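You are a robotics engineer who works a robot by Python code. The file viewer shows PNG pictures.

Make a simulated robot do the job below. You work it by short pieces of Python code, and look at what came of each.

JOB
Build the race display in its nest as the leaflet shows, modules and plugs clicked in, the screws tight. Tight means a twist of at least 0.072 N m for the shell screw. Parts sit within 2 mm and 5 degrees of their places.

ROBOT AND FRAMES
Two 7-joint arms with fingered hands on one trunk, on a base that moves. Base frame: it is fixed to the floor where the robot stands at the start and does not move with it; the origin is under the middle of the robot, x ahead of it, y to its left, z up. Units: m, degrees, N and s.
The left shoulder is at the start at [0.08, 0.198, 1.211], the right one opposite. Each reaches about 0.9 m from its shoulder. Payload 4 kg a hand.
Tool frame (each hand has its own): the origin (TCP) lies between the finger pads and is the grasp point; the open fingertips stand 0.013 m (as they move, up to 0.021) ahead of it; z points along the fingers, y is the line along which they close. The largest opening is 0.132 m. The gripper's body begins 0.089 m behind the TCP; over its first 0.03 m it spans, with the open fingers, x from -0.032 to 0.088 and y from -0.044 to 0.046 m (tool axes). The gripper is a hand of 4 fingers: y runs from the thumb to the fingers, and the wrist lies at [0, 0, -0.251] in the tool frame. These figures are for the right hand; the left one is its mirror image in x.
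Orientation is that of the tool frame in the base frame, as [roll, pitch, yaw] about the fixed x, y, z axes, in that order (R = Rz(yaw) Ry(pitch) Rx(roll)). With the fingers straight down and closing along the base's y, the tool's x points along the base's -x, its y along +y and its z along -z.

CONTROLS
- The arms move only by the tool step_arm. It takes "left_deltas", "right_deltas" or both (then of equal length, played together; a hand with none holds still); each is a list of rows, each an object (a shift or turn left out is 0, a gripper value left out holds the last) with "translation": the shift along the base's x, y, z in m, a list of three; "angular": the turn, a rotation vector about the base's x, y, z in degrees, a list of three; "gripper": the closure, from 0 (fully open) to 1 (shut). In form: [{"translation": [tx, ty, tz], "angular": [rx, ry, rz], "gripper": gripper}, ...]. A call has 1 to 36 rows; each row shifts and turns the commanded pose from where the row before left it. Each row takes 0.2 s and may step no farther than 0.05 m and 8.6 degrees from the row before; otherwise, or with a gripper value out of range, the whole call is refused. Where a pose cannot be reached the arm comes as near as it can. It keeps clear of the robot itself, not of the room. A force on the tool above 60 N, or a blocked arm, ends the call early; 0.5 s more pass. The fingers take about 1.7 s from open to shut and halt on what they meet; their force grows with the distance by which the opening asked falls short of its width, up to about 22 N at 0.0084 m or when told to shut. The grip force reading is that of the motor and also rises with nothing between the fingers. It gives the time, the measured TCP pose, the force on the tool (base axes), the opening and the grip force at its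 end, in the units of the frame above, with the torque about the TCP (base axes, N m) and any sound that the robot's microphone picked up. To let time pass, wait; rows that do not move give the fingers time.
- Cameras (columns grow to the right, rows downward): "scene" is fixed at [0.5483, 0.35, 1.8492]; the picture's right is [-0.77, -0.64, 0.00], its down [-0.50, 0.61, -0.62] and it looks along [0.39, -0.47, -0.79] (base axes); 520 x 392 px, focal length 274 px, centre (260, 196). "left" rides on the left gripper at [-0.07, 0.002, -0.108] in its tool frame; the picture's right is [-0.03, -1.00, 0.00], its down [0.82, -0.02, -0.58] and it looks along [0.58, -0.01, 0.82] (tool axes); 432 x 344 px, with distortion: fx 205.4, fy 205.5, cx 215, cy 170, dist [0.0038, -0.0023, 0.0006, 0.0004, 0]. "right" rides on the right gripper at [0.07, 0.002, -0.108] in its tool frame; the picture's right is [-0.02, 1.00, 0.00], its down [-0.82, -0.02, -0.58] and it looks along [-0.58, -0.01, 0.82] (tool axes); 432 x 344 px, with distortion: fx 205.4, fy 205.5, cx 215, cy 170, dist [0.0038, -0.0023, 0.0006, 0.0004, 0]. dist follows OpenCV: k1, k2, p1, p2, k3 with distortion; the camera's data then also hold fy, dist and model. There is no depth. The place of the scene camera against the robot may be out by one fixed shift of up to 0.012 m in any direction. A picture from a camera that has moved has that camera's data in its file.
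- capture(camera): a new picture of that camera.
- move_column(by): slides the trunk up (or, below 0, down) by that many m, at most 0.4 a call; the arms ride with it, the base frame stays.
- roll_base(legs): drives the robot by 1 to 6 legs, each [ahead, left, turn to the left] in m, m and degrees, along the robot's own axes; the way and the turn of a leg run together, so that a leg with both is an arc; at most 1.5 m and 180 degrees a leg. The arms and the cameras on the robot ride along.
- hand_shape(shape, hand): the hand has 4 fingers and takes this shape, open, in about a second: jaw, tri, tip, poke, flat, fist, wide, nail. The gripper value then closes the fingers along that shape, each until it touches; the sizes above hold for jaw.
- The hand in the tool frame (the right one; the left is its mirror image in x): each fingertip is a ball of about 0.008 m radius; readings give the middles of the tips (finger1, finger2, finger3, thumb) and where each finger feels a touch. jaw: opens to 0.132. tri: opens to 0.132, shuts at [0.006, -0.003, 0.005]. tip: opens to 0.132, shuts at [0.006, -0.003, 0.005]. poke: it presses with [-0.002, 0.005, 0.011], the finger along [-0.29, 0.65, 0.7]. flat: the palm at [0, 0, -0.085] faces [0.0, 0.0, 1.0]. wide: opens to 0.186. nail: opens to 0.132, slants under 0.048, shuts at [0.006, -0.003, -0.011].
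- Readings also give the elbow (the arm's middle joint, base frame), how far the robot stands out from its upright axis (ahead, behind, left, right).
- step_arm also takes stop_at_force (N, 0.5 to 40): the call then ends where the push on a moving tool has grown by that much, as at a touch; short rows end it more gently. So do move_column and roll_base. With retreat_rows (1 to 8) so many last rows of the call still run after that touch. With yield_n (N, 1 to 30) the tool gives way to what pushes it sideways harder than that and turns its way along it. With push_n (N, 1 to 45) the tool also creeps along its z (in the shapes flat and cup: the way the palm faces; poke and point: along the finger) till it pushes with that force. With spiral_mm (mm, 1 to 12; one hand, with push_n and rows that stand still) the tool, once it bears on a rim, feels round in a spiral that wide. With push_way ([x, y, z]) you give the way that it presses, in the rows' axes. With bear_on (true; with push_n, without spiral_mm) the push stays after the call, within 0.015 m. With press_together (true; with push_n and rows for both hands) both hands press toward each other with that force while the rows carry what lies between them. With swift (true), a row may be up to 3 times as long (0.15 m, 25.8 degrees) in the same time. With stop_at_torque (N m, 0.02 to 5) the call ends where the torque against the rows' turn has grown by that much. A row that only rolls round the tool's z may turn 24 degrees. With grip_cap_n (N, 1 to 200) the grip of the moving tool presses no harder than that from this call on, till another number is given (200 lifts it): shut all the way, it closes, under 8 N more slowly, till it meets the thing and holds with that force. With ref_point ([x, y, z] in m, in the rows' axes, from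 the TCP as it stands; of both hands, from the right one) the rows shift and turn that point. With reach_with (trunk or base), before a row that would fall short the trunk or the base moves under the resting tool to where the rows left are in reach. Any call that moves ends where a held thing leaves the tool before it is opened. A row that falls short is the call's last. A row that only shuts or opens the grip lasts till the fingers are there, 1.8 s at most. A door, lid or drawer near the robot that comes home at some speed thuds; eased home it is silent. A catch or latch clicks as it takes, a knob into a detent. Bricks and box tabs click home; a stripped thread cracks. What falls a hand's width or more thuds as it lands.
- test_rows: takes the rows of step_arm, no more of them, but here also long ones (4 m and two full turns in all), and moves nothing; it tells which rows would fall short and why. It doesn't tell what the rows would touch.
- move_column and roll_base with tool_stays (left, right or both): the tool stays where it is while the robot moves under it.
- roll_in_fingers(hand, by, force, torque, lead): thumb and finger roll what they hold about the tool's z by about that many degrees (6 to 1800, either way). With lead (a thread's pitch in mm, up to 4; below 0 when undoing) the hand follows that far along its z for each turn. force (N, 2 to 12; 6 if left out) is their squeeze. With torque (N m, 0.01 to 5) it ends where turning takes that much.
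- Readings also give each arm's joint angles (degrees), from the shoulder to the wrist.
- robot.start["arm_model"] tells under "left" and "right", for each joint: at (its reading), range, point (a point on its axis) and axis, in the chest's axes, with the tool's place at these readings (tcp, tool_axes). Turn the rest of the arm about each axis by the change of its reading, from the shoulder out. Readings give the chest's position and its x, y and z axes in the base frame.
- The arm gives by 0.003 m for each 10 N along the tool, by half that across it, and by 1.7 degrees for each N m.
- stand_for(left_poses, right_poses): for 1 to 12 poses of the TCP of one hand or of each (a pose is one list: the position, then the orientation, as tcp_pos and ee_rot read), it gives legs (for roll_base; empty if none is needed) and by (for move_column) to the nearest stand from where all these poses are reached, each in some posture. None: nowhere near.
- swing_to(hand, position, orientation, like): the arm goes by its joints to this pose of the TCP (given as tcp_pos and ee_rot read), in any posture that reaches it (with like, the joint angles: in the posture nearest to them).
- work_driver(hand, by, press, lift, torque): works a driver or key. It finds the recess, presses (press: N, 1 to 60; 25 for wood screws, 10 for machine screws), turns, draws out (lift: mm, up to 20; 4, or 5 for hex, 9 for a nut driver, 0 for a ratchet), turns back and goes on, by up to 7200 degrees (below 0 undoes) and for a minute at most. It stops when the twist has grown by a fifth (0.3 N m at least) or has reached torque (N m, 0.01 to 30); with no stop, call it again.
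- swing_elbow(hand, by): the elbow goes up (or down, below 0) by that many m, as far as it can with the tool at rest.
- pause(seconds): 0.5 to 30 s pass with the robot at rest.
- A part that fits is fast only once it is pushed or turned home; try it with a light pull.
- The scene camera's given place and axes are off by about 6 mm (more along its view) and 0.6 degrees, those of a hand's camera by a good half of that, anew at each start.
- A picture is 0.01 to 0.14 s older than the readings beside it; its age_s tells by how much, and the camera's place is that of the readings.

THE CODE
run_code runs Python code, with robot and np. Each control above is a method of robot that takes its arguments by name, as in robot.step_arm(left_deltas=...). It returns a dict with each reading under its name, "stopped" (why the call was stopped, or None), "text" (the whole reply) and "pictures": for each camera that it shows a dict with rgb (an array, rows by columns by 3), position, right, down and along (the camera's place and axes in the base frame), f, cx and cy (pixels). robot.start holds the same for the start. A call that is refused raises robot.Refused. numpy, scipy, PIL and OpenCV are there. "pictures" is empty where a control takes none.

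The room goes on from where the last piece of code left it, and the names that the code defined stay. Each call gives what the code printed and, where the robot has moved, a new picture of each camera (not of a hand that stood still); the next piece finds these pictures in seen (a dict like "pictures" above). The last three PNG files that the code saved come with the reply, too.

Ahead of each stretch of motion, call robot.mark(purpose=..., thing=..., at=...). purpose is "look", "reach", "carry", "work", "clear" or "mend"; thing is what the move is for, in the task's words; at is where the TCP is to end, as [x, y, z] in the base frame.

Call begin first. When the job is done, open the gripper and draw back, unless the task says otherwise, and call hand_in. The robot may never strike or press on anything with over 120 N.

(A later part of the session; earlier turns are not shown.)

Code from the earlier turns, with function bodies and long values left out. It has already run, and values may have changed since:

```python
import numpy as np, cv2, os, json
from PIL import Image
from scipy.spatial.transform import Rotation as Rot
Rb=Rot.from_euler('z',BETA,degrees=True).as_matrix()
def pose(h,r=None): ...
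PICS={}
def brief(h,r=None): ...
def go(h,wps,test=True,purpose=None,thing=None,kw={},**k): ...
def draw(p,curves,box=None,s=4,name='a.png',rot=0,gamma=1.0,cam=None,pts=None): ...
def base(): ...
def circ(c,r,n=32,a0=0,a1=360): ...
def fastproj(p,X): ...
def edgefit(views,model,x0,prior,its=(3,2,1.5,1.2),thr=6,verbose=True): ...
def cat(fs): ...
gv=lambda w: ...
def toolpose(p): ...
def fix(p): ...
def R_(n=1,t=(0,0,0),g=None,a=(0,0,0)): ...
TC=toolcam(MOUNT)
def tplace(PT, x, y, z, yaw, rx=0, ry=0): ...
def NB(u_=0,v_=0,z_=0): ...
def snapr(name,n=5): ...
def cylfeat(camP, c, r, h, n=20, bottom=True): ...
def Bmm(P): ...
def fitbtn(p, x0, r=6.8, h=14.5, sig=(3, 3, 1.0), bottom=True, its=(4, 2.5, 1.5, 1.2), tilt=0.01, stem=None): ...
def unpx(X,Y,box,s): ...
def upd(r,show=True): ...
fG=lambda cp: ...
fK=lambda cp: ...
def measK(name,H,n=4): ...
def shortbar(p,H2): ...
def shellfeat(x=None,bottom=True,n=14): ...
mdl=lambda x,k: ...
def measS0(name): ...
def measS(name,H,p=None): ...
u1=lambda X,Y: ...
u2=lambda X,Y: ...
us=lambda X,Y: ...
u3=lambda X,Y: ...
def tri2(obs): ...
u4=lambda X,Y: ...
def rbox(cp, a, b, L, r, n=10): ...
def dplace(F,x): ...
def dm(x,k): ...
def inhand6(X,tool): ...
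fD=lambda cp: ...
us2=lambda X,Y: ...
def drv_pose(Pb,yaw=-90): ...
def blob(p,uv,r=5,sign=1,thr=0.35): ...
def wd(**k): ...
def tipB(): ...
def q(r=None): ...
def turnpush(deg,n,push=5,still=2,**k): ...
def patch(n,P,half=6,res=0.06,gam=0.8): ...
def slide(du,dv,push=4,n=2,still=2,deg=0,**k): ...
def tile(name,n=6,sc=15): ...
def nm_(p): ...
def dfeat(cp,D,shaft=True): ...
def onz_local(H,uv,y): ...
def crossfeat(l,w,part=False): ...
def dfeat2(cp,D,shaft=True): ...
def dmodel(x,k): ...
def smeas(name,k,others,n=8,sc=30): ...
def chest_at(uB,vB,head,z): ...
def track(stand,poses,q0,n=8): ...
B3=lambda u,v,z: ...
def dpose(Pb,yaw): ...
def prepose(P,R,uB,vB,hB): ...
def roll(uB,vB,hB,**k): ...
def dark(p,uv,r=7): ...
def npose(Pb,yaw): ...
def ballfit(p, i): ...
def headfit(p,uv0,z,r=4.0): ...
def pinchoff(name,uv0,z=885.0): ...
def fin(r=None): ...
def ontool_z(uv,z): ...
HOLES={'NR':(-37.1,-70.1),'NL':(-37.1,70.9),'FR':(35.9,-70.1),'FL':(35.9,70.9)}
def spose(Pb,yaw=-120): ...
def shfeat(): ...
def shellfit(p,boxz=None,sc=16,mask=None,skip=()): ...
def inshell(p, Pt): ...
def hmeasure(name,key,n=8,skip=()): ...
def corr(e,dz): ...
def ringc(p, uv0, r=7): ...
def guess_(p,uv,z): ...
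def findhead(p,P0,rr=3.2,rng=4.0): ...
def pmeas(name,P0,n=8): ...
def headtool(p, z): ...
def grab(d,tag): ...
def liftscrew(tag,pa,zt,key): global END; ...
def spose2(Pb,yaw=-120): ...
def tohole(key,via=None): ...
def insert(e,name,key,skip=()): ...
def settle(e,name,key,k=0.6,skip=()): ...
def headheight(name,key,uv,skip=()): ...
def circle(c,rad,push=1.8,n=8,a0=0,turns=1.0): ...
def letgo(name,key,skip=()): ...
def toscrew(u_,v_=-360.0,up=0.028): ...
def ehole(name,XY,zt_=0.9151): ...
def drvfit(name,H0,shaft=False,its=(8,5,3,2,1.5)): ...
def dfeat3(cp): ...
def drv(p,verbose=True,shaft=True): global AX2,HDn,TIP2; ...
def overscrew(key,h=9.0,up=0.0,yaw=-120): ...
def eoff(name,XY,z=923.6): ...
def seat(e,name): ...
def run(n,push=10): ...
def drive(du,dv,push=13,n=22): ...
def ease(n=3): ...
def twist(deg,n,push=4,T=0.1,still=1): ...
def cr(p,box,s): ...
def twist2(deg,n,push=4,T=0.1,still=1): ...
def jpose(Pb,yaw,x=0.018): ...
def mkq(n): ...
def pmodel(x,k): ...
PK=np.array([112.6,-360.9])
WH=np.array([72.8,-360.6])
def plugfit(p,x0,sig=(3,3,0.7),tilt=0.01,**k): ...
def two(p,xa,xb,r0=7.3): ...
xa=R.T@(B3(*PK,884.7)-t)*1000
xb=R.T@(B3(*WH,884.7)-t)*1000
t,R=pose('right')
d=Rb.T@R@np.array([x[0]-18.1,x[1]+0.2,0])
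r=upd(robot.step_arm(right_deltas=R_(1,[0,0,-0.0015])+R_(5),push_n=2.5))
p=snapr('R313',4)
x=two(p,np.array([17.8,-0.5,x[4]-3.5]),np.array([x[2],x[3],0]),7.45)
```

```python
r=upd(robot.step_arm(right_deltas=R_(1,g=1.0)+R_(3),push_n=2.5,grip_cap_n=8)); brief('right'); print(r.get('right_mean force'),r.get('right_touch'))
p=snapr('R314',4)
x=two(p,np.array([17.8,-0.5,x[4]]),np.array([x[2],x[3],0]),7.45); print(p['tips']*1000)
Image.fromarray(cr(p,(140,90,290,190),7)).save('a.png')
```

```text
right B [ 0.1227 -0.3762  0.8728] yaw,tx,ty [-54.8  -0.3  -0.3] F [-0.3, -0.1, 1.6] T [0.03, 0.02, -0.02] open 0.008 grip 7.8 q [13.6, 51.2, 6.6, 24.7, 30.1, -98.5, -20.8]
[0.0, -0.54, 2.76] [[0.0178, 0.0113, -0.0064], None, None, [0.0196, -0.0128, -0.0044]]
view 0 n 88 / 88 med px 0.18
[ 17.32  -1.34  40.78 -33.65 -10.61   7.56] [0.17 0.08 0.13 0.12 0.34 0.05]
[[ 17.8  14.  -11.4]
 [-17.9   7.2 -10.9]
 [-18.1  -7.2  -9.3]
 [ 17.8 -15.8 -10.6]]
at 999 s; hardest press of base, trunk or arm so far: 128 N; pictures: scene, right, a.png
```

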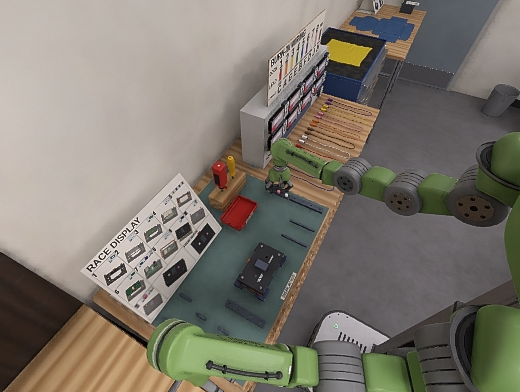

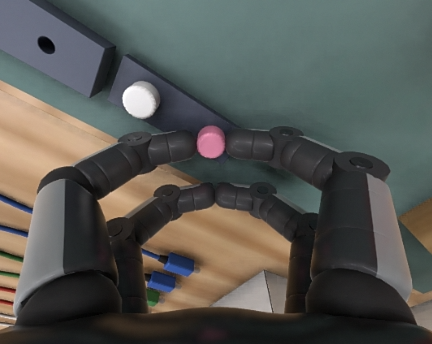

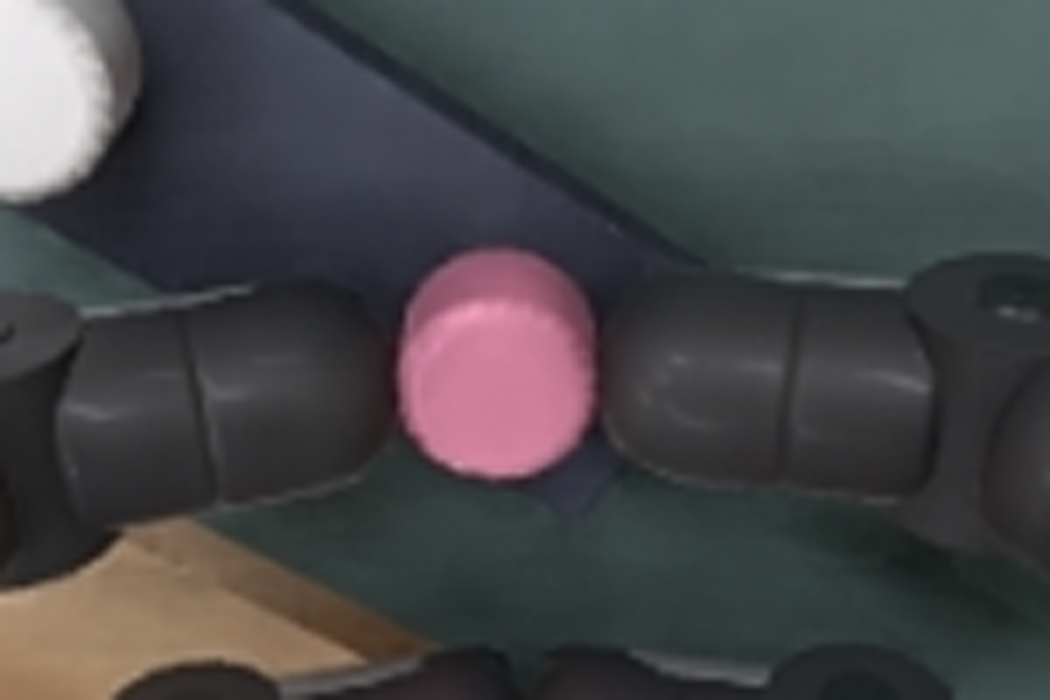

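```python
HOLE_C=NB(0,-40,37.4)
robot.mark(purpose='carry',thing='pink plug',at=[float(x) for x in npose(HOLE_C,-90)[0]])
r=upd(robot.step_arm(right_deltas=R_(2,[0,0,0.002])+R_(2,[0,0,0.004])+R_(2,[0,0,0.008]))); brief('right'); print(r.get('right_touch'))
p=snapr('R315',4)
def plugfit(p,x0,sig=(2,2,0.7),tilt=4,**k):
    q_=dict(p); q_.pop('mask',None)
    return fitbtn(q_,x0,r=7.45,h=8.4,sig=sig,tilt=tilt,**k)
xh,sd,F,o=plugfit(p,np.array([17.5,-1.2,-11.3])); print(xh.round(2),sd.round(2),p['tips']*1000)
Image.fromarray(draw(p,[fastproj(TC,F[0])],(175,105,250,175),12,None,2,0.8)).save('a.png')
```

```text
right B [ 0.1243 -0.3751  0.8993] yaw,tx,ty [-54.8  -0.2  -0.5] F [0.5, 0.0, 0.1] T [0.0, -0.03, -0.02] open 0.005 grip 8.5 q [13.6, 46.7, 14.1, 27.3, 33.5, -105.9, -17.4]
[[0.0182, 0.0071, -0.0096], None, None, [0.0193, -0.0084, -0.0115]]
view 0 n 34 / 44 med px 0.21
[ 18.01  -0.36 -11.34  -2.21   0.27] [0.47 0.18 0.57 1.9  3.38] [[ 18.5  12.1 -10.7]
 [-17.9   6.  -12.7]
 [-18.6  -5.3 -12.6]
 [ 17.6 -14.4 -11. ]]
at 1001 s; hardest press of base, trunk or arm so far: 128 N; pictures: scene, right, a.png
```

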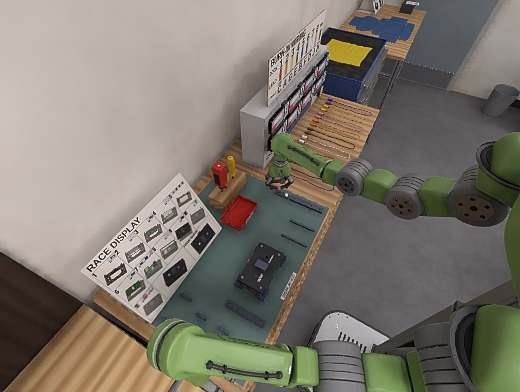

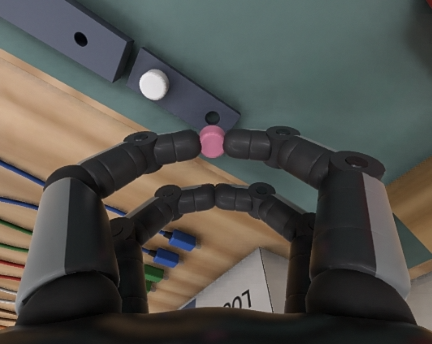

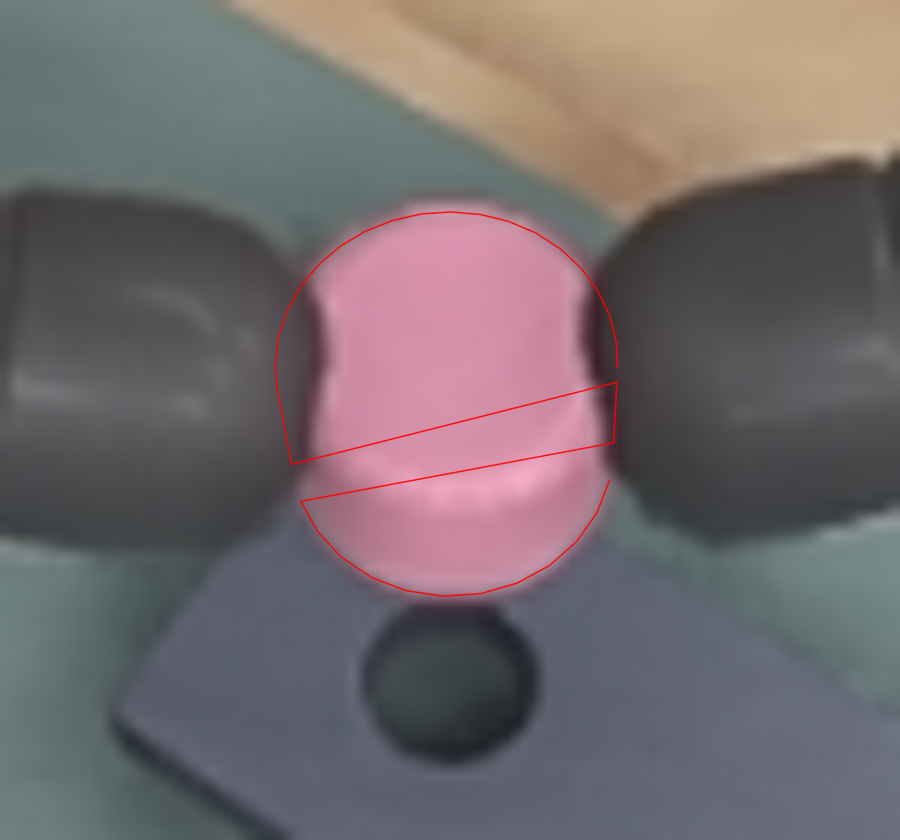

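```python
t,R0_=pose('right')
P,R=npose(NB(-0.3,-40,37.4+27),-90)
Rm=Rot.from_matrix([R0_,R0_,R]).mean().as_matrix()
go('right',[(t+0.2*(P-t)*[1,1,0]+[0,0,0.04],Rm),(P+0.15*(t-P)*[1,1,0]+[0,0,0.012],R),(P,R)],vmax=0.2)
r=upd(robot.pause(seconds=0.5))
p=snapr('R316',5)
xh,sd,F,o=plugfit(p,xh[:3]); print(xh.round(2),sd.round(2),p['tips']*1000)
Image.fromarray(draw(p,[fastproj(TC,F[0])],(175,95,250,165),12,None,2,0.7)).save('a.png')
print(HOLES)
```

```text
right B [ 0.0021 -0.0557  0.941 ] yaw,tx,ty [-90.1   0.    0.3] F [0.6, 0.2, 0.0] T [0.03, 0.0, 0.01] open 0.0049 grip 8.2 q [-21.3, 1.4, 64.0, 38.2, 47.5, -130.5, 66.6]
  > right_touch: [[0.018, 0.0072, -0.0115], -, -, [0.019, -0.0078, -0.0114]]
  > right joints allow a turn about the tool's z of: [110.0, -260.0]
  > hardest press of base, trunk or arm so far: 128 N
  > stops so far: 3
view 0 n 30 / 44 med px 0.29
[ 18.02  -0.04 -11.61  -3.03   0.88] [0.48 0.21 0.58 2.04 3.45] [[ 18.5  12.1 -10.7]
 [-17.9   6.  -12.7]
 [-18.6  -5.3 -12.6]
 [ 18.  -12.7 -10.7]]
{'NR': (-37.1, -70.1), 'NL': (-37.1, 70.9), 'FR': (35.9, -70.1), 'FL': (35.9, 70.9)}
at 1005 s; hardest press of base, trunk or arm so far: 128 N; pictures: scene, right, a.png
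```

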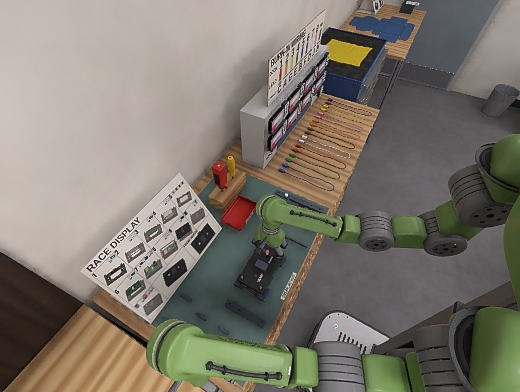

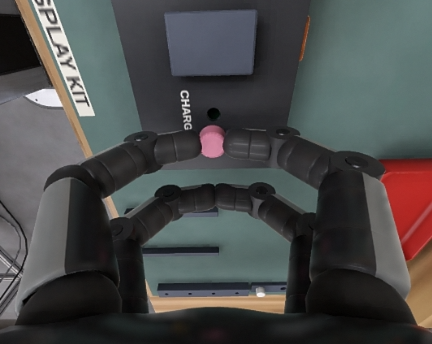

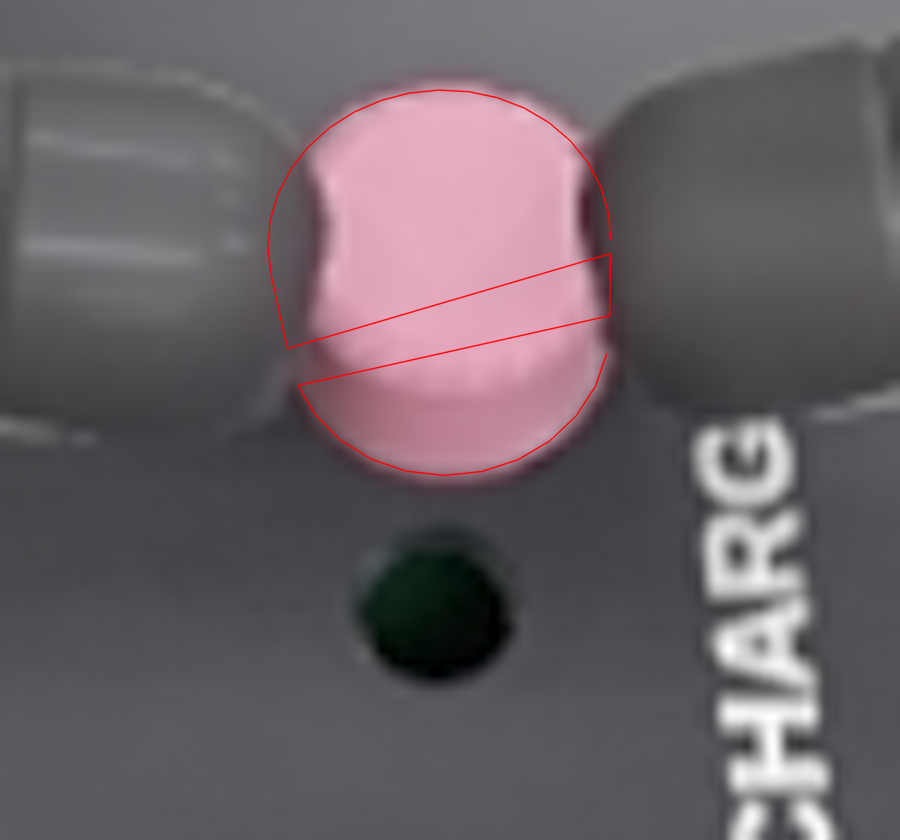

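```python
def plugfit2(p,x0,sig=(2,2,0.5),tilt=3,r=7.5,h=8.4):
    q_=dict(p); q_.pop('mask',None)
    def model(x,k):
        F=cat([circ([0,0,-0.5],r,16,-52,52),circ([0,0,-h],r,16,180-58,180+58)])
        return tplace(F,x[0],x[1],x[2],0,x[3],x[4])
    x0=np.r_[x0,0,0][:5]
    x,sd,obs=edgefit([(q_,lambda x:TC)],model,x0,lambda x:(x-x0)/np.r_[sig,tilt,tilt],its=(3,2,1.5,1.2),thr=6)
    tip=tplace((np.array([[0,0,-h],[0,0,-h-5.]]),np.array([[1.,0,0],[1,0,0]])),x[0],x[1],x[2],0,x[3],x[4])[0]*1000
    print('plug',x.round(2),sd.round(2),'head bottom',tip[0].round(2),'stem tip',tip[1].round(2))
    return x,tip,model(x,0)
def holefit(p,Pb,r=4.2,a0=0,a1=360):
    q_=dict(p); q_.pop('mask',None); c=fix(p)
    def model(x,k):
        F=circ([Pb[0]+x[0],Pb[1]+x[1],Pb[2]],x[2],24,a0,a1); return np.array([B3(*v) for v in F[0]]),F[1]@Rb.T
    x0=np.array([0,0,r]); x,sd,o=edgefit([(q_,lambda x:c)],model,x0,lambda x:(x-x0)/[3,3,0.4],its=(3,2,1.5,1.2),thr=2)
    h=np.array([Pb[0]+x[0],Pb[1]+x[1],Pb[2]]); print('hole',h.round(2),'r %.2f'%x[2],sd.round(2)); return h,fastproj(c,model(x,0)[0])
p=PICS['R316']; bx=(175,95,250,165)
xh,tip,F=plugfit2(p,np.array([18,-0.5,-11.4]))
h0=guess_(p,unpx(436,607,bx,12),0.9152); print(h0)
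h,uv=holefit(p,h0)
t,R=toolpose(p); print('stem',Bmm(t+R@tip[1]/1000), 'rel',Bmm(t+R@tip[1]/1000)-h)
Image.fromarray(draw(p,[fastproj(TC,F[0]),uv],bx,12,None,2,0.7)).save('a.png')
c,M,o=shellfit(p,skip=('NR','NL','FR','FL')); print(inshell(p,tip[1]/1000))
```

```text
view 0 n 32 / 32 med px 0.24
plug [ 18.05  -0.53 -11.9    0.08   0.94] [0.36 0.31 0.44 2.74 2.8 ] head bottom [18.19 -0.52 -3.5 ] stem tip [18.27 -0.52  1.5 ]
[  3.4857 -34.9721 915.2   ]
view 0 n 24 / 24 med px 0.14
hole [  3.51 -34.45 915.2 ] r 3.96 [0.13 0.13 0.09]
stem [  3.0543 -37.737  939.7331] rel [-0.4515 -3.287  24.5331]
   shell fit [ 0.52  0.1  -0.49  0.02 -0.07 -0.21] sd [0.24 0.25 0.31 0.3  0.3  0.2 ] n 44
[ -0.4009 -42.9469  24.7195]
at 1005 s; hardest press of base, trunk or arm so far: 128 N; pictures: a.png
```

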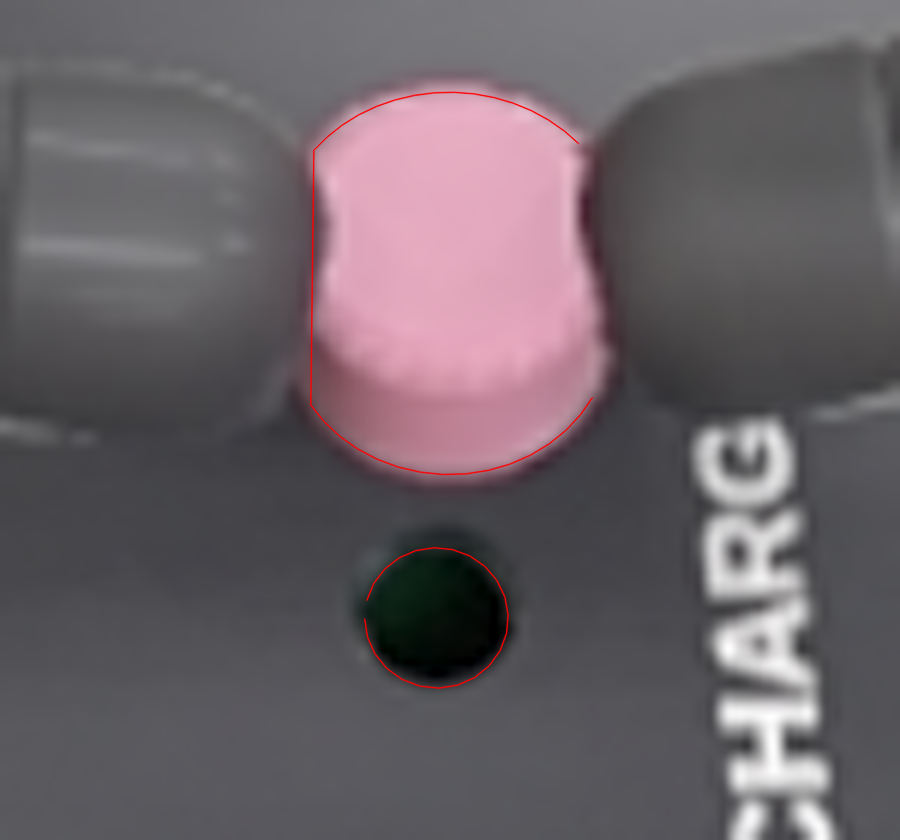

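```python
r=upd(robot.step_arm(right_deltas=R_(2,[0.0002,0.00143,-0.005])+R_(1,[0,0,-0.006])+R_(1,[0,0,-0.004]))); brief('right')
p=snapr('R317',5)
xh,tip,F=plugfit2(p,xh[:3])
c,M,o=shellfit(p,skip=('NR','NL','FR','FL',(0,-40))); print(inshell(p,tip[1]/1000))
Image.fromarray(draw(p,[fastproj(c,M[0])],(90,0,340,200),4,None,1,0.7)).save('a.png')
```

```text
right B [ 0.0021 -0.0525  0.9196] yaw,tx,ty [-90.1   0.    0.4] F [0.1, 0.8, -0.6] T [0.02, -0.02, -0.01] open 0.0049 grip 8.0 q [-21.8, 2.3, 60.3, 39.7, 46.0, -128.2, 65.6]
view 0 n 32 / 32 med px 0.22
plug [ 18.16  -0.6  -12.34   0.11   0.68] [0.37 0.28 0.43 2.69 2.77] head bottom [18.26 -0.58 -3.94] stem tip [18.32 -0.57  1.06]
   shell fit [ 0.77  0.14 -0.49 -0.05 -0.02 -0.24] sd [0.47 1.97 0.31 0.3  0.35 0.25] n 19
[ -1.5692 -38.8026   3.9395]
at 1006 s; hardest press of base, trunk or arm so far: 128 N; pictures: scene, right, a.png
```

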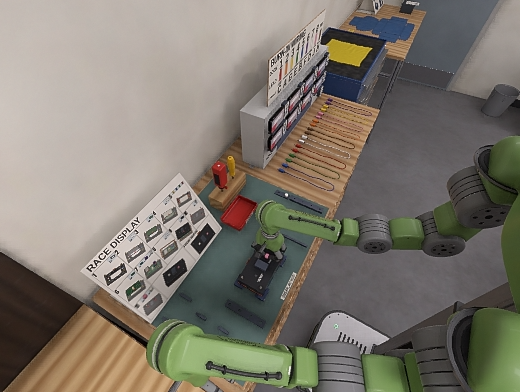

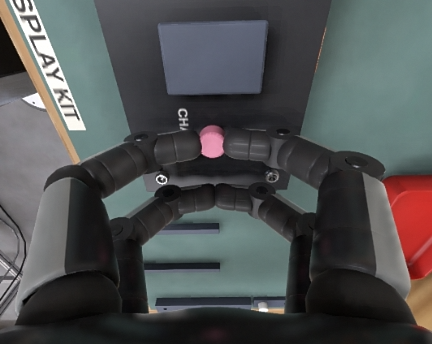

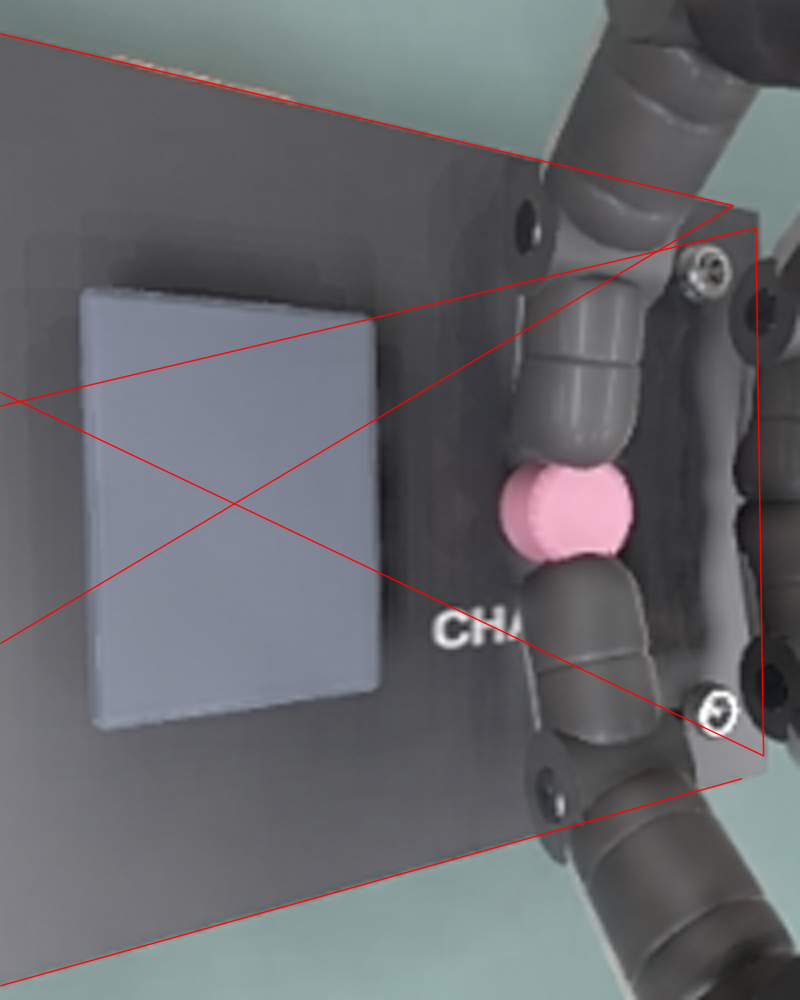

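```python
def rectify(p,u0,u1,v0,v1,z,res=0.1):
    c=fix(p); U,V=np.meshgrid(np.arange(u0,u1,res),np.arange(v0,v1,res))
    O=B3(0,0,z); du=B3(1,0,z)-O; dv=B3(0,1,z)-O
    P=O+U.ravel()[:,None]*du+V.ravel()[:,None]*dv
    uv=fastproj(c,P).astype(np.float32)
    g=np.asarray(p['rgb'],np.float32).mean(2)
    return cv2.remap(g,uv[:,0].reshape(U.shape),uv[:,1].reshape(U.shape),cv2.INTER_CUBIC)
def shift(pa,pb,u0,u1,v0,v1,z,m=3):
    A=rectify(pa,u0,u1,v0,v1,z); B=rectify(pb,u0-m,u1+m,v0-m,v1+m,z)
    s=cv2.matchTemplate(B,A,cv2.TM_CCOEFF_NORMED); j,i=np.unravel_index(s.argmax(),s.shape)
    d=np.array([i*0.1-m,j*0.1-m]); print('  shift',d.round(2),'score %.2f'%s.max()); return d
pa,pb=PICS['R316'],PICS['R317']
print(guess_(pa,np.array([185,98.]),0.9152),guess_(pa,np.array([167,13.]),0.9272),guess_(pa,np.array([254,73.]),0.9272))
d1=shift(pa,pb,-19,-8,-28,-17,915.2)
d2=shift(pa,pb,-24,31,-13,22,927.2)
t,R=toolpose(pb); s_=Bmm(t+R@tip[1]/1000); print(s_, 'rel', s_[:2]-(h0[:2]+d1), s_[:2]-(h0[:2]+d2))
Image.fromarray(np.clip(np.hstack([rectify(pa,-30,35,-50,25,915.2),rectify(pb,-30,35,-50,25,915.2)]),0,255).astype(np.uint8)).save('a.png')
```

```text
[-14.0067 -24.1781 915.2   ] [-16.2869  18.2433 927.2   ] [ 26.4879  -8.6796 927.2   ]
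  shift [ 0.2 -0.3] score 0.98
  shift [ 0.3 -0.3] score 0.99
[  2.1605 -33.5976 918.9329] rel [-1.5252  1.6746] [-1.6252  1.6746]
at 1006 s; hardest press of base, trunk or arm so far: 128 N; pictures: a.png
```

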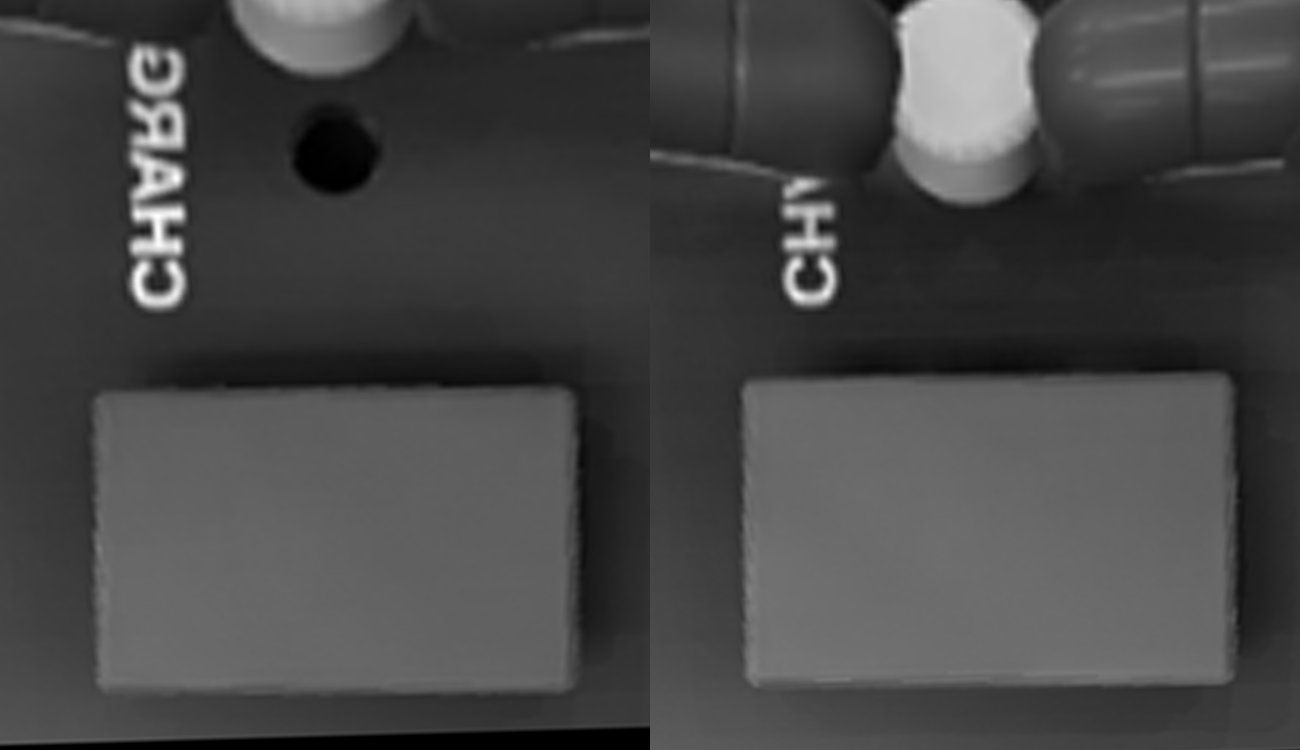

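```python
def relto(name,ref,h0,boxes):
    global xh,tip
    p=snapr(name,5); xh,tip,F=plugfit2(p,xh[:3]); ds=[shift(PICS[ref],p,*b) for b in boxes]
    t,R=toolpose(p); s_=Bmm(t+R@tip[1]/1000); e=s_-np.r_[h0[:2]+np.mean(ds,0),915.2]; print('stem rel',e.round(2)); return e
BOXC=[(-19,-8,-26,-17,915.2),(-24,31,-13,22,927.2)]
corr([-1.5,1.5,0],-1.5); brief('right')
e=relto('R318','R316',h0,BOXC)
```

```text
right B [ 0.0043 -0.0525  0.917 ] yaw,tx,ty [-90.1   0.    0.4] F [-0.2, -0.6, 0.0] T [-0.03, 0.0, -0.01] open 0.0049 grip 7.8 q [-21.6, 2.7, 59.7, 39.6, 45.7, -127.7, 65.1]
view 0 n 32 / 32 med px 0.14
plug [ 18.4   -0.55 -12.7    0.34   0.58] [0.36 0.29 0.42 2.66 2.75] head bottom [18.49 -0.5  -4.3 ] stem tip [18.54 -0.47  0.7 ]
  shift [-0.1  0. ] score 0.98
  shift [-0.2 -0.1] score 0.99
stem rel [0.76 0.68 1.88]
at 1007 s; hardest press of base, trunk or arm so far: 128 N; pictures: scene
```

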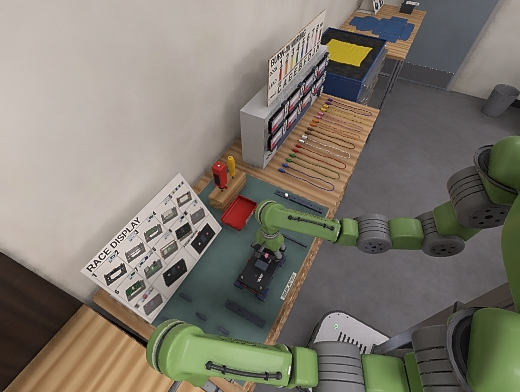

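```python
robot.mark(purpose='work',thing='pink plug',at=[float(x) for x in pose('right')[0]-[0,0,0.005]])
r=upd(robot.step_arm(right_deltas=R_(1,[-0.0006,-0.0004,0])+R_(7),push_n=3)); brief('right'); print(r.get('right_mean force'),r.get('right_touch'))
e=relto('R319','R316',h0,BOXC)
Image.fromarray(draw(PICS['R319'],[],(175,95,250,165),12,None,2,0.7)).save('a.png')
```

```text
right B [ 0.0026 -0.053   0.9125] yaw,tx,ty [-90.1   0.1   0.3] F [0.3, -1.0, 3.1] T [0.07, 0.03, -0.06] open 0.005 grip 7.9 q [-21.6, 2.6, 58.9, 39.8, 45.1, -126.6, 64.4]
[0.06, -0.56, 1.23] [[0.0179, 0.0076, -0.0094], None, None, [0.0181, -0.0076, -0.0114]]
view 0 n 32 / 32 med px 0.11
plug [ 18.18  -0.55 -12.98  -0.15   0.5 ] [0.36 0.28 0.41 2.63 2.74] head bottom [18.25 -0.57 -4.58] stem tip [18.3  -0.58  0.42]
  shift [-0.5 -0.2] score 0.98
  shift [-0.5 -0.3] score 0.99
stem rel [-0.13  0.6  -3.03]
at 1009 s; hardest press of base, trunk or arm so far: 128 N; pictures: scene, right, a.png
```

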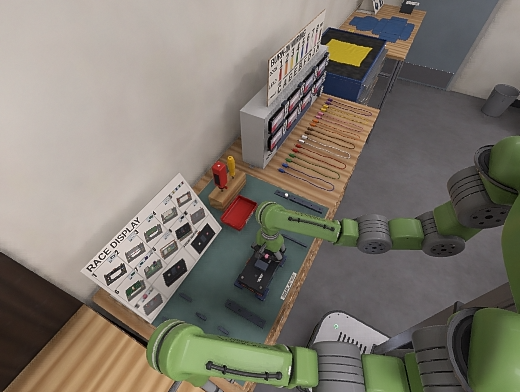

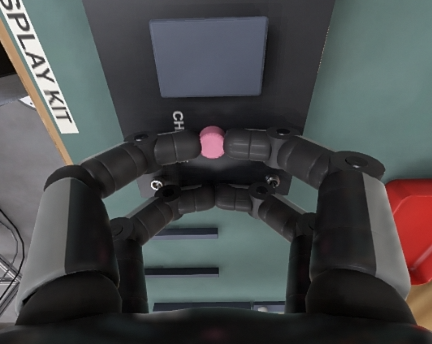

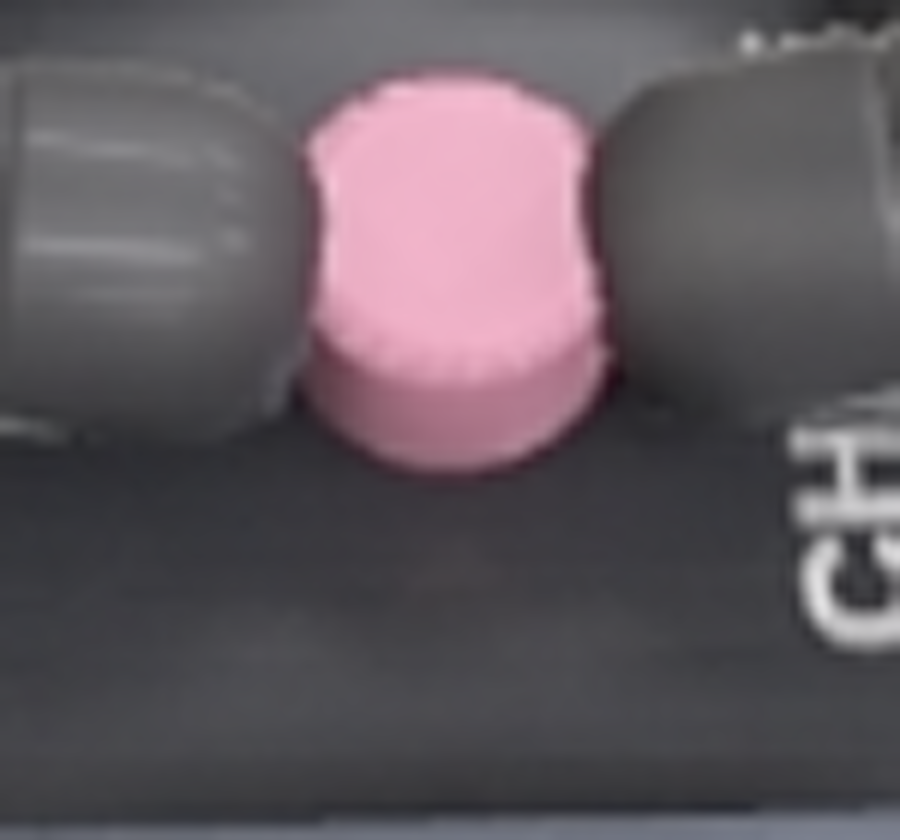

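```python
r=upd(robot.step_arm(right_deltas=R_(1,g=gv(0.022)))); print(np.array(r['right_fingertips'])*1000)
p=snapr('R320',4); xr,tipr,F=plugfit2(p,xh[:3],sig=(2,2,1)); t,R=toolpose(p); print('top',Bmm(t+R@xr[:3]/1000))
r=upd(robot.step_arm(right_deltas=R_(1,[0,0,0.005])+R_(1,[0,0,0.0085]))); brief('right')
p=snapr('R321',4); xr,tipr,F=plugfit2(p,xr[:3]+[0,0,13.5],sig=(2,2,1)); t,R=toolpose(p); print('top',Bmm(t+R@xr[:3]/1000))
Image.fromarray(draw(p,[fastproj(TC,F[0])],(175,95,250,165),12,None,2,0.7)).save('a.png')
```

```text
[[ 17.9  18.6 -11.5]
 [-18.5  19.2 -11.1]
 [-17.6 -19.5 -10.2]
 [ 18.3 -18.6 -12.3]]
view 0 n 32 / 32 med px 0.14
plug [ 18.19  -1.29 -14.05   0.3    0.12] [0.45 0.28 0.6  2.63 2.78] head bottom [18.21 -1.25 -5.65] stem tip [18.22 -1.22 -0.65]
top [  2.8101 -35.4016 926.4676]
right B [ 0.0043 -0.053   0.9241] yaw,tx,ty [-90.1   0.    0.3] F [-0.2, -0.8, 0.3] T [-0.02, -0.01, -0.01] open 0.022 grip 0.1 q [-21.6, 2.2, 61.1, 39.3, 46.4, -128.7, 65.7]
view 0 n 32 / 32 med px 0.09
plug [18.02 -0.73 -1.29  0.68  0.53] [0.46 0.27 0.68 2.55 2.72] head bottom [18.09 -0.63  7.11] stem tip [18.14 -0.57 12.11]
top [  3.889  -34.8614 925.9553]
at 1011 s; hardest press of base, trunk or arm so far: 128 N; pictures: scene, right, a.png
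```

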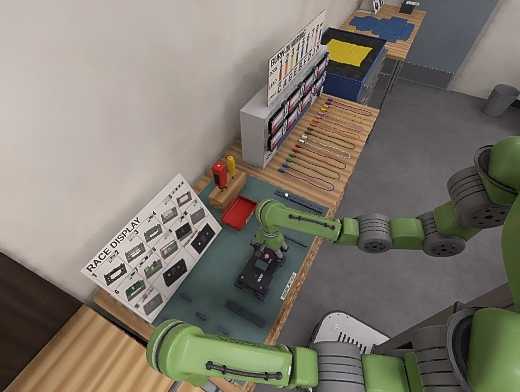

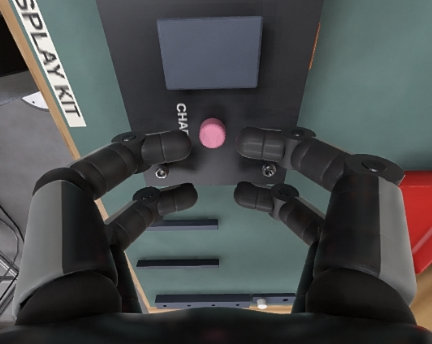

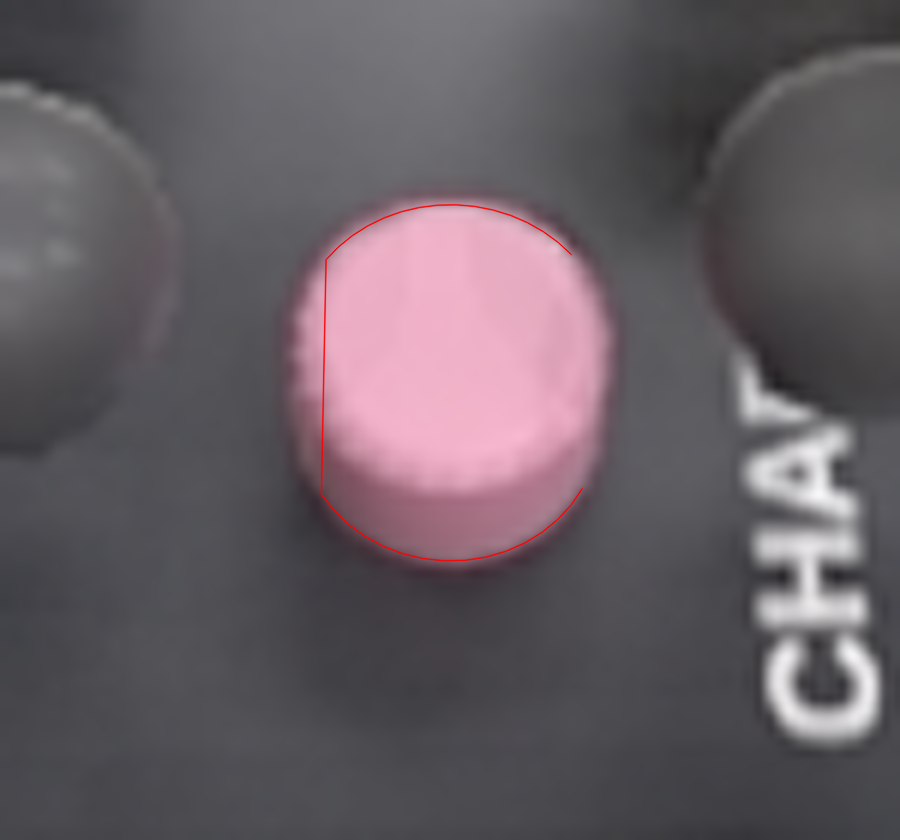

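```python
r=upd(robot.step_arm(right_deltas=R_(1,[-0.0005,0,0.003])+R_(1,g=1.0),grip_cap_n=8)); brief('right'); print(np.array(r['right_fingertips'])*1000)
r=upd(robot.step_arm(right_deltas=R_(1,[0,0,-0.002])+R_(5),push_n=2)); brief('right'); print(r.get('right_mean force'),r.get('right_touch'))
p=snapr('R322',3)
r=upd(robot.step_arm(right_deltas=R_(7),push_n=12)); brief('right'); print(r.get('right_mean force'),r.get('right_touch'),np.array(r['right_fingertips'])*1000)
p=snapr('R323',3)
Image.fromarray(np.hstack([cr(PICS[n],(175,95,250,165),8) for n in ('R322','R323')])).save('a.png')
```

```text
right B [ 0.0027 -0.0531  0.9266] yaw,tx,ty [-90.1   0.    0.3] F [0.0, -0.2, -0.7] T [0.01, -0.01, 0.01] open 0.0 grip 7.4 q [-21.6, 2.1, 61.7, 39.1, 46.7, -129.2, 66.1]
[[ 18.2   5.  -11.5]
 [-18.3   6.1  -9.7]
 [-17.2  -5.7 -10. ]
 [ 17.3  -6.6 -10.2]]
right B [ 0.0018 -0.0535  0.9233] yaw,tx,ty [-90.1   0.1   0.2] F [0.5, -0.5, 3.2] T [0.08, 0.0, 0.02] open 0.0 grip 7.7 q [-21.6, 2.1, 61.0, 39.4, 46.2, -128.4, 65.5]
[0.45, 0.12, 1.52] None
HEARD: snap
right B [ 0.0038 -0.0528  0.9209] yaw,tx,ty [-90.    0.6  -0.1] F [-1.3, -3.0, 12.9] T [0.2, 0.05, -0.02] open 0.0 grip 8.1 q [-21.4, 2.5, 60.3, 39.4, 45.9, -127.3, 64.7]
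[0.09, -1.15, 9.37] None [[ 18.1   4.4 -12. ]
 [-18.3   6.1  -9.7]
 [-18.4  -4.6 -10.9]
 [ 18.3  -7.3 -11.7]]
at 1016 s; hardest press of base, trunk or arm so far: 128 N; pictures: scene, right, a.png
```

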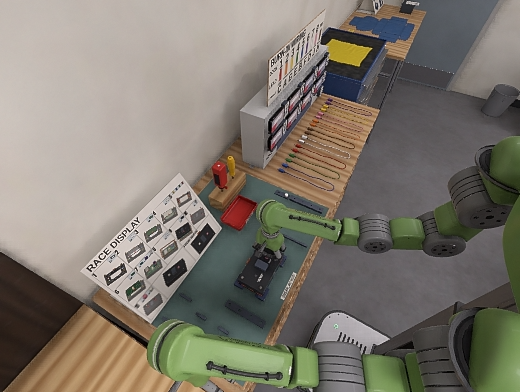

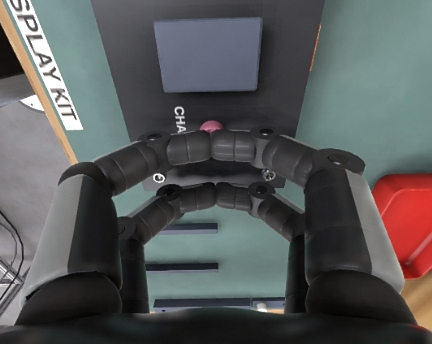

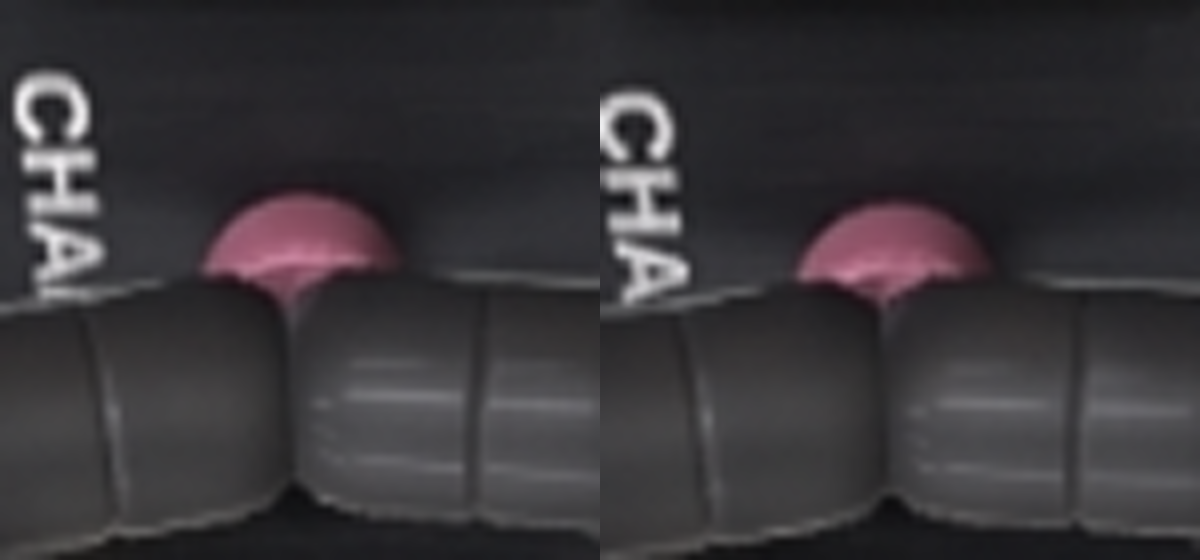

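```python
r=upd(robot.step_arm(right_deltas=R_(2,[0,0,0.003])+R_(1,g=gv(0.024)))); brief('right')
p=snapr('R324',4); xr,tipr,F=plugfit2(p,np.array([18,-0.5,-1.0]),sig=(2,2,1.5)); t,R=toolpose(p); print('top',Bmm(t+R@xr[:3]/1000))
d=Rb.T@R@np.array([xr[0]-18.1,xr[1]+0.3,0]); dz=0.9135-pose('right')[0][2]
r=upd(robot.step_arm(right_deltas=R_(2,[d[0]*0.4e-3,d[1]*0.4e-3,dz/2])+R_(3),push_n=1.5)); brief('right')
r=upd(robot.step_arm(right_deltas=R_(1,g=1.0)+R_(2),grip_cap_n=6)); print(r.get('right_mean force'),r.get('right_touch'),np.array(r['right_fingertips'])*1000)
p=snapr('R325',4)
```

```text
right B [ 0.0037 -0.0516  0.919 ] yaw,tx,ty [-90.    0.2   0.2] F [0.6, 0.6, -0.6] T [0.0, -0.01, 0.02] open 0.024 grip 0.2 q [-21.7, 2.4, 60.6, 39.1, 45.8, -127.8, 65.2]
view 0 n 32 / 32 med px 0.16
plug [17.12 -0.22 -4.03 -0.16  0.85] [0.52 0.28 0.77 2.62 2.81] head bottom [17.25 -0.25  4.37] stem tip [17.32 -0.26  9.37]
top [  4.1651 -34.3803 922.7417]
right B [ 0.0029 -0.0537  0.9121] yaw,tx,ty [-90.    0.2   0.2] F [-0.6, -0.1, 4.0] T [-0.03, -0.04, 0.03] open 0.0241 grip 0.0 q [-21.6, 2.5, 59.3, 39.3, 44.8, -126.3, 64.1]
[-0.17, -0.17, 2.83] [[0.0175, 0.0073, -0.0078], None, None, [0.0174, -0.0077, -0.0071]] [[ 18.   10.3 -11.3]
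 [-17.9   7.7 -11.4]
 [-17.9  -8.1 -10.9]
 [ 17.5 -10.9 -10.8]]
at 1020 s; hardest press of base, trunk or arm so far: 128 N; pictures: scene, right
```

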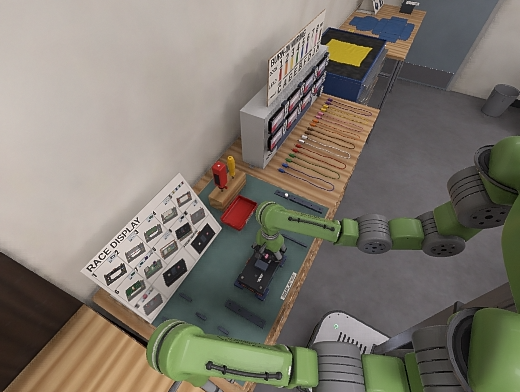

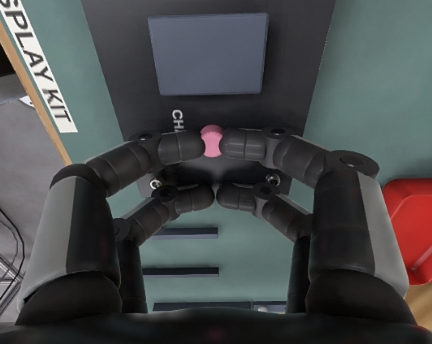

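```python
r=upd(robot.step_arm(right_deltas=R_(2,[0,0,0.0011])+R_(5))); brief('right'); print(r.get('right_mean force'),r.get('right_touch'),np.array(r['right_fingertips'])*1000)
p=snapr('R326',4)
for n in ('R325','R326'):
    xr,tipr,F=plugfit2(PICS[n],np.array([18,-0.3,-11.0]),sig=(2,2,1.5)); t,R=toolpose(PICS[n]); print('top',Bmm(t+R@xr[:3]/1000)); shift(PICS['R316'],PICS[n],*BOXC[0])
Image.fromarray(np.hstack([cr(PICS[n],(165,95,250,165),7) for n in ('R325','R326')])).save('a.png')
```

```text
right B [ 0.0022 -0.0549  0.913 ] yaw,tx,ty [-90.    0.2   0.3] F [-1.5, 0.7, 1.5] T [0.04, 0.05, 0.01] open 0.0013 grip 6.0 q [-21.5, 2.3, 59.8, 39.2, 45.1, -126.7, 64.3]
[-0.62, 0.39, 0.68] [[0.0187, 0.0072, -0.0079], None, None, [0.0168, -0.0069, -0.0046]] [[ 18.3  10.4 -10.2]
 [-18.4   5.6 -11.3]
 [-18.3  -5.9 -12.1]
 [ 17.5 -10.6 -10.7]]
view 0 n 30 / 32 med px 0.08
plug [ 18.56  -0.57 -12.34  -0.04   0.36] [0.48 0.31 0.68 2.78 2.84] head bottom [18.62 -0.58 -3.94] stem tip [18.65 -0.58  1.06]
top [  3.8163 -35.1769 924.3693]
  shift [ 0.4 -0.1] score 0.97
view 0 n 28 / 32 med px 0.07
plug [ 18.71   0.11 -11.55   0.46   0.22] [0.48 0.32 0.7  2.81 2.85] head bottom [18.74  0.18 -3.15] stem tip [18.76  0.22  1.85]
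top [  3.0796 -36.024  925.4481]
  shift [-0.4 -1.3] score 0.98
at 1022 s; hardest press of base, trunk or arm so far: 128 N; pictures: scene, right, a.png
```

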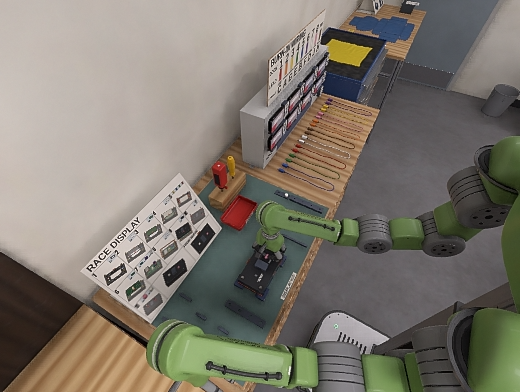

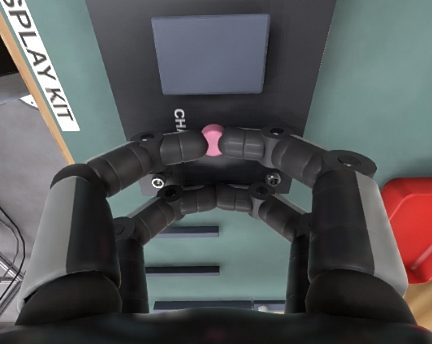

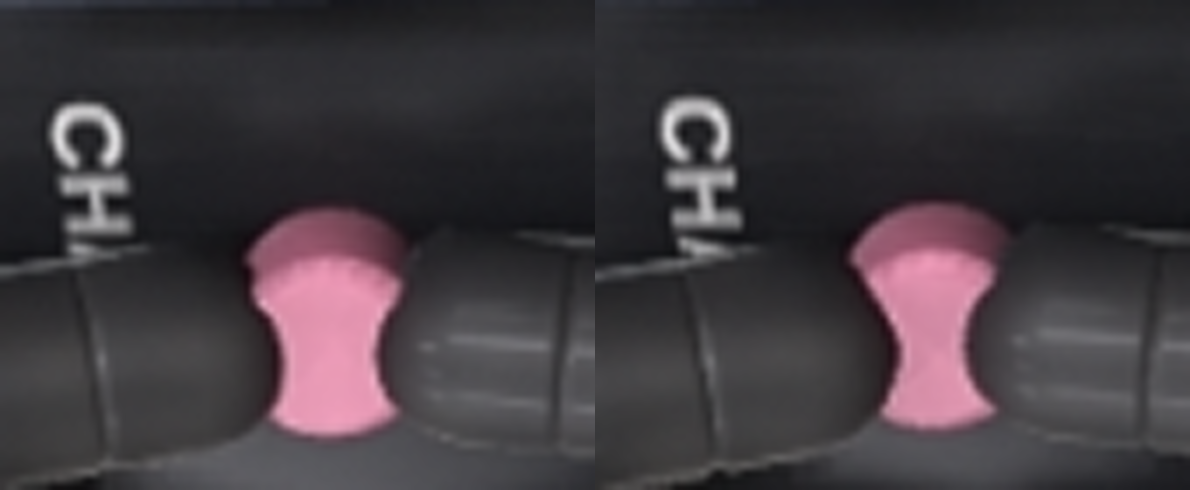

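```python
r=upd(robot.step_arm(right_deltas=R_(2,[0,0,0.0011])+R_(4))); brief('right'); print(r.get('right_mean force'),r.get('right_touch'),np.array(r['right_fingertips'])*1000)
p=snapr('R327',4)
Image.fromarray(np.hstack([cr(PICS[n],(165,95,250,165),7) for n in ('R326','R327')])).save('a.png')
```

```text
HEARD: pop
right B [ 0.0032 -0.0548  0.9156] yaw,tx,ty [-90.1   0.2   0.2] F [0.3, 0.4, -0.4] T [-0.03, 0.04, -0.03] open 0.0012 grip 6.3 q [-21.6, 2.1, 60.3, 39.2, 45.3, -127.0, 64.6]
[0.6, 0.34, 0.02] [[0.0186, 0.0061, -0.0088], None, None, [0.0184, -0.008, -0.0101]] [[ 18.    9.6  -9.9]
 [-18.4   5.6 -11.3]
 [-18.3  -5.9 -12.1]
 [ 17.5 -10.6 -10.7]]
at 1023 s; hardest press of base, trunk or arm so far: 128 N; pictures: scene, a.png
```

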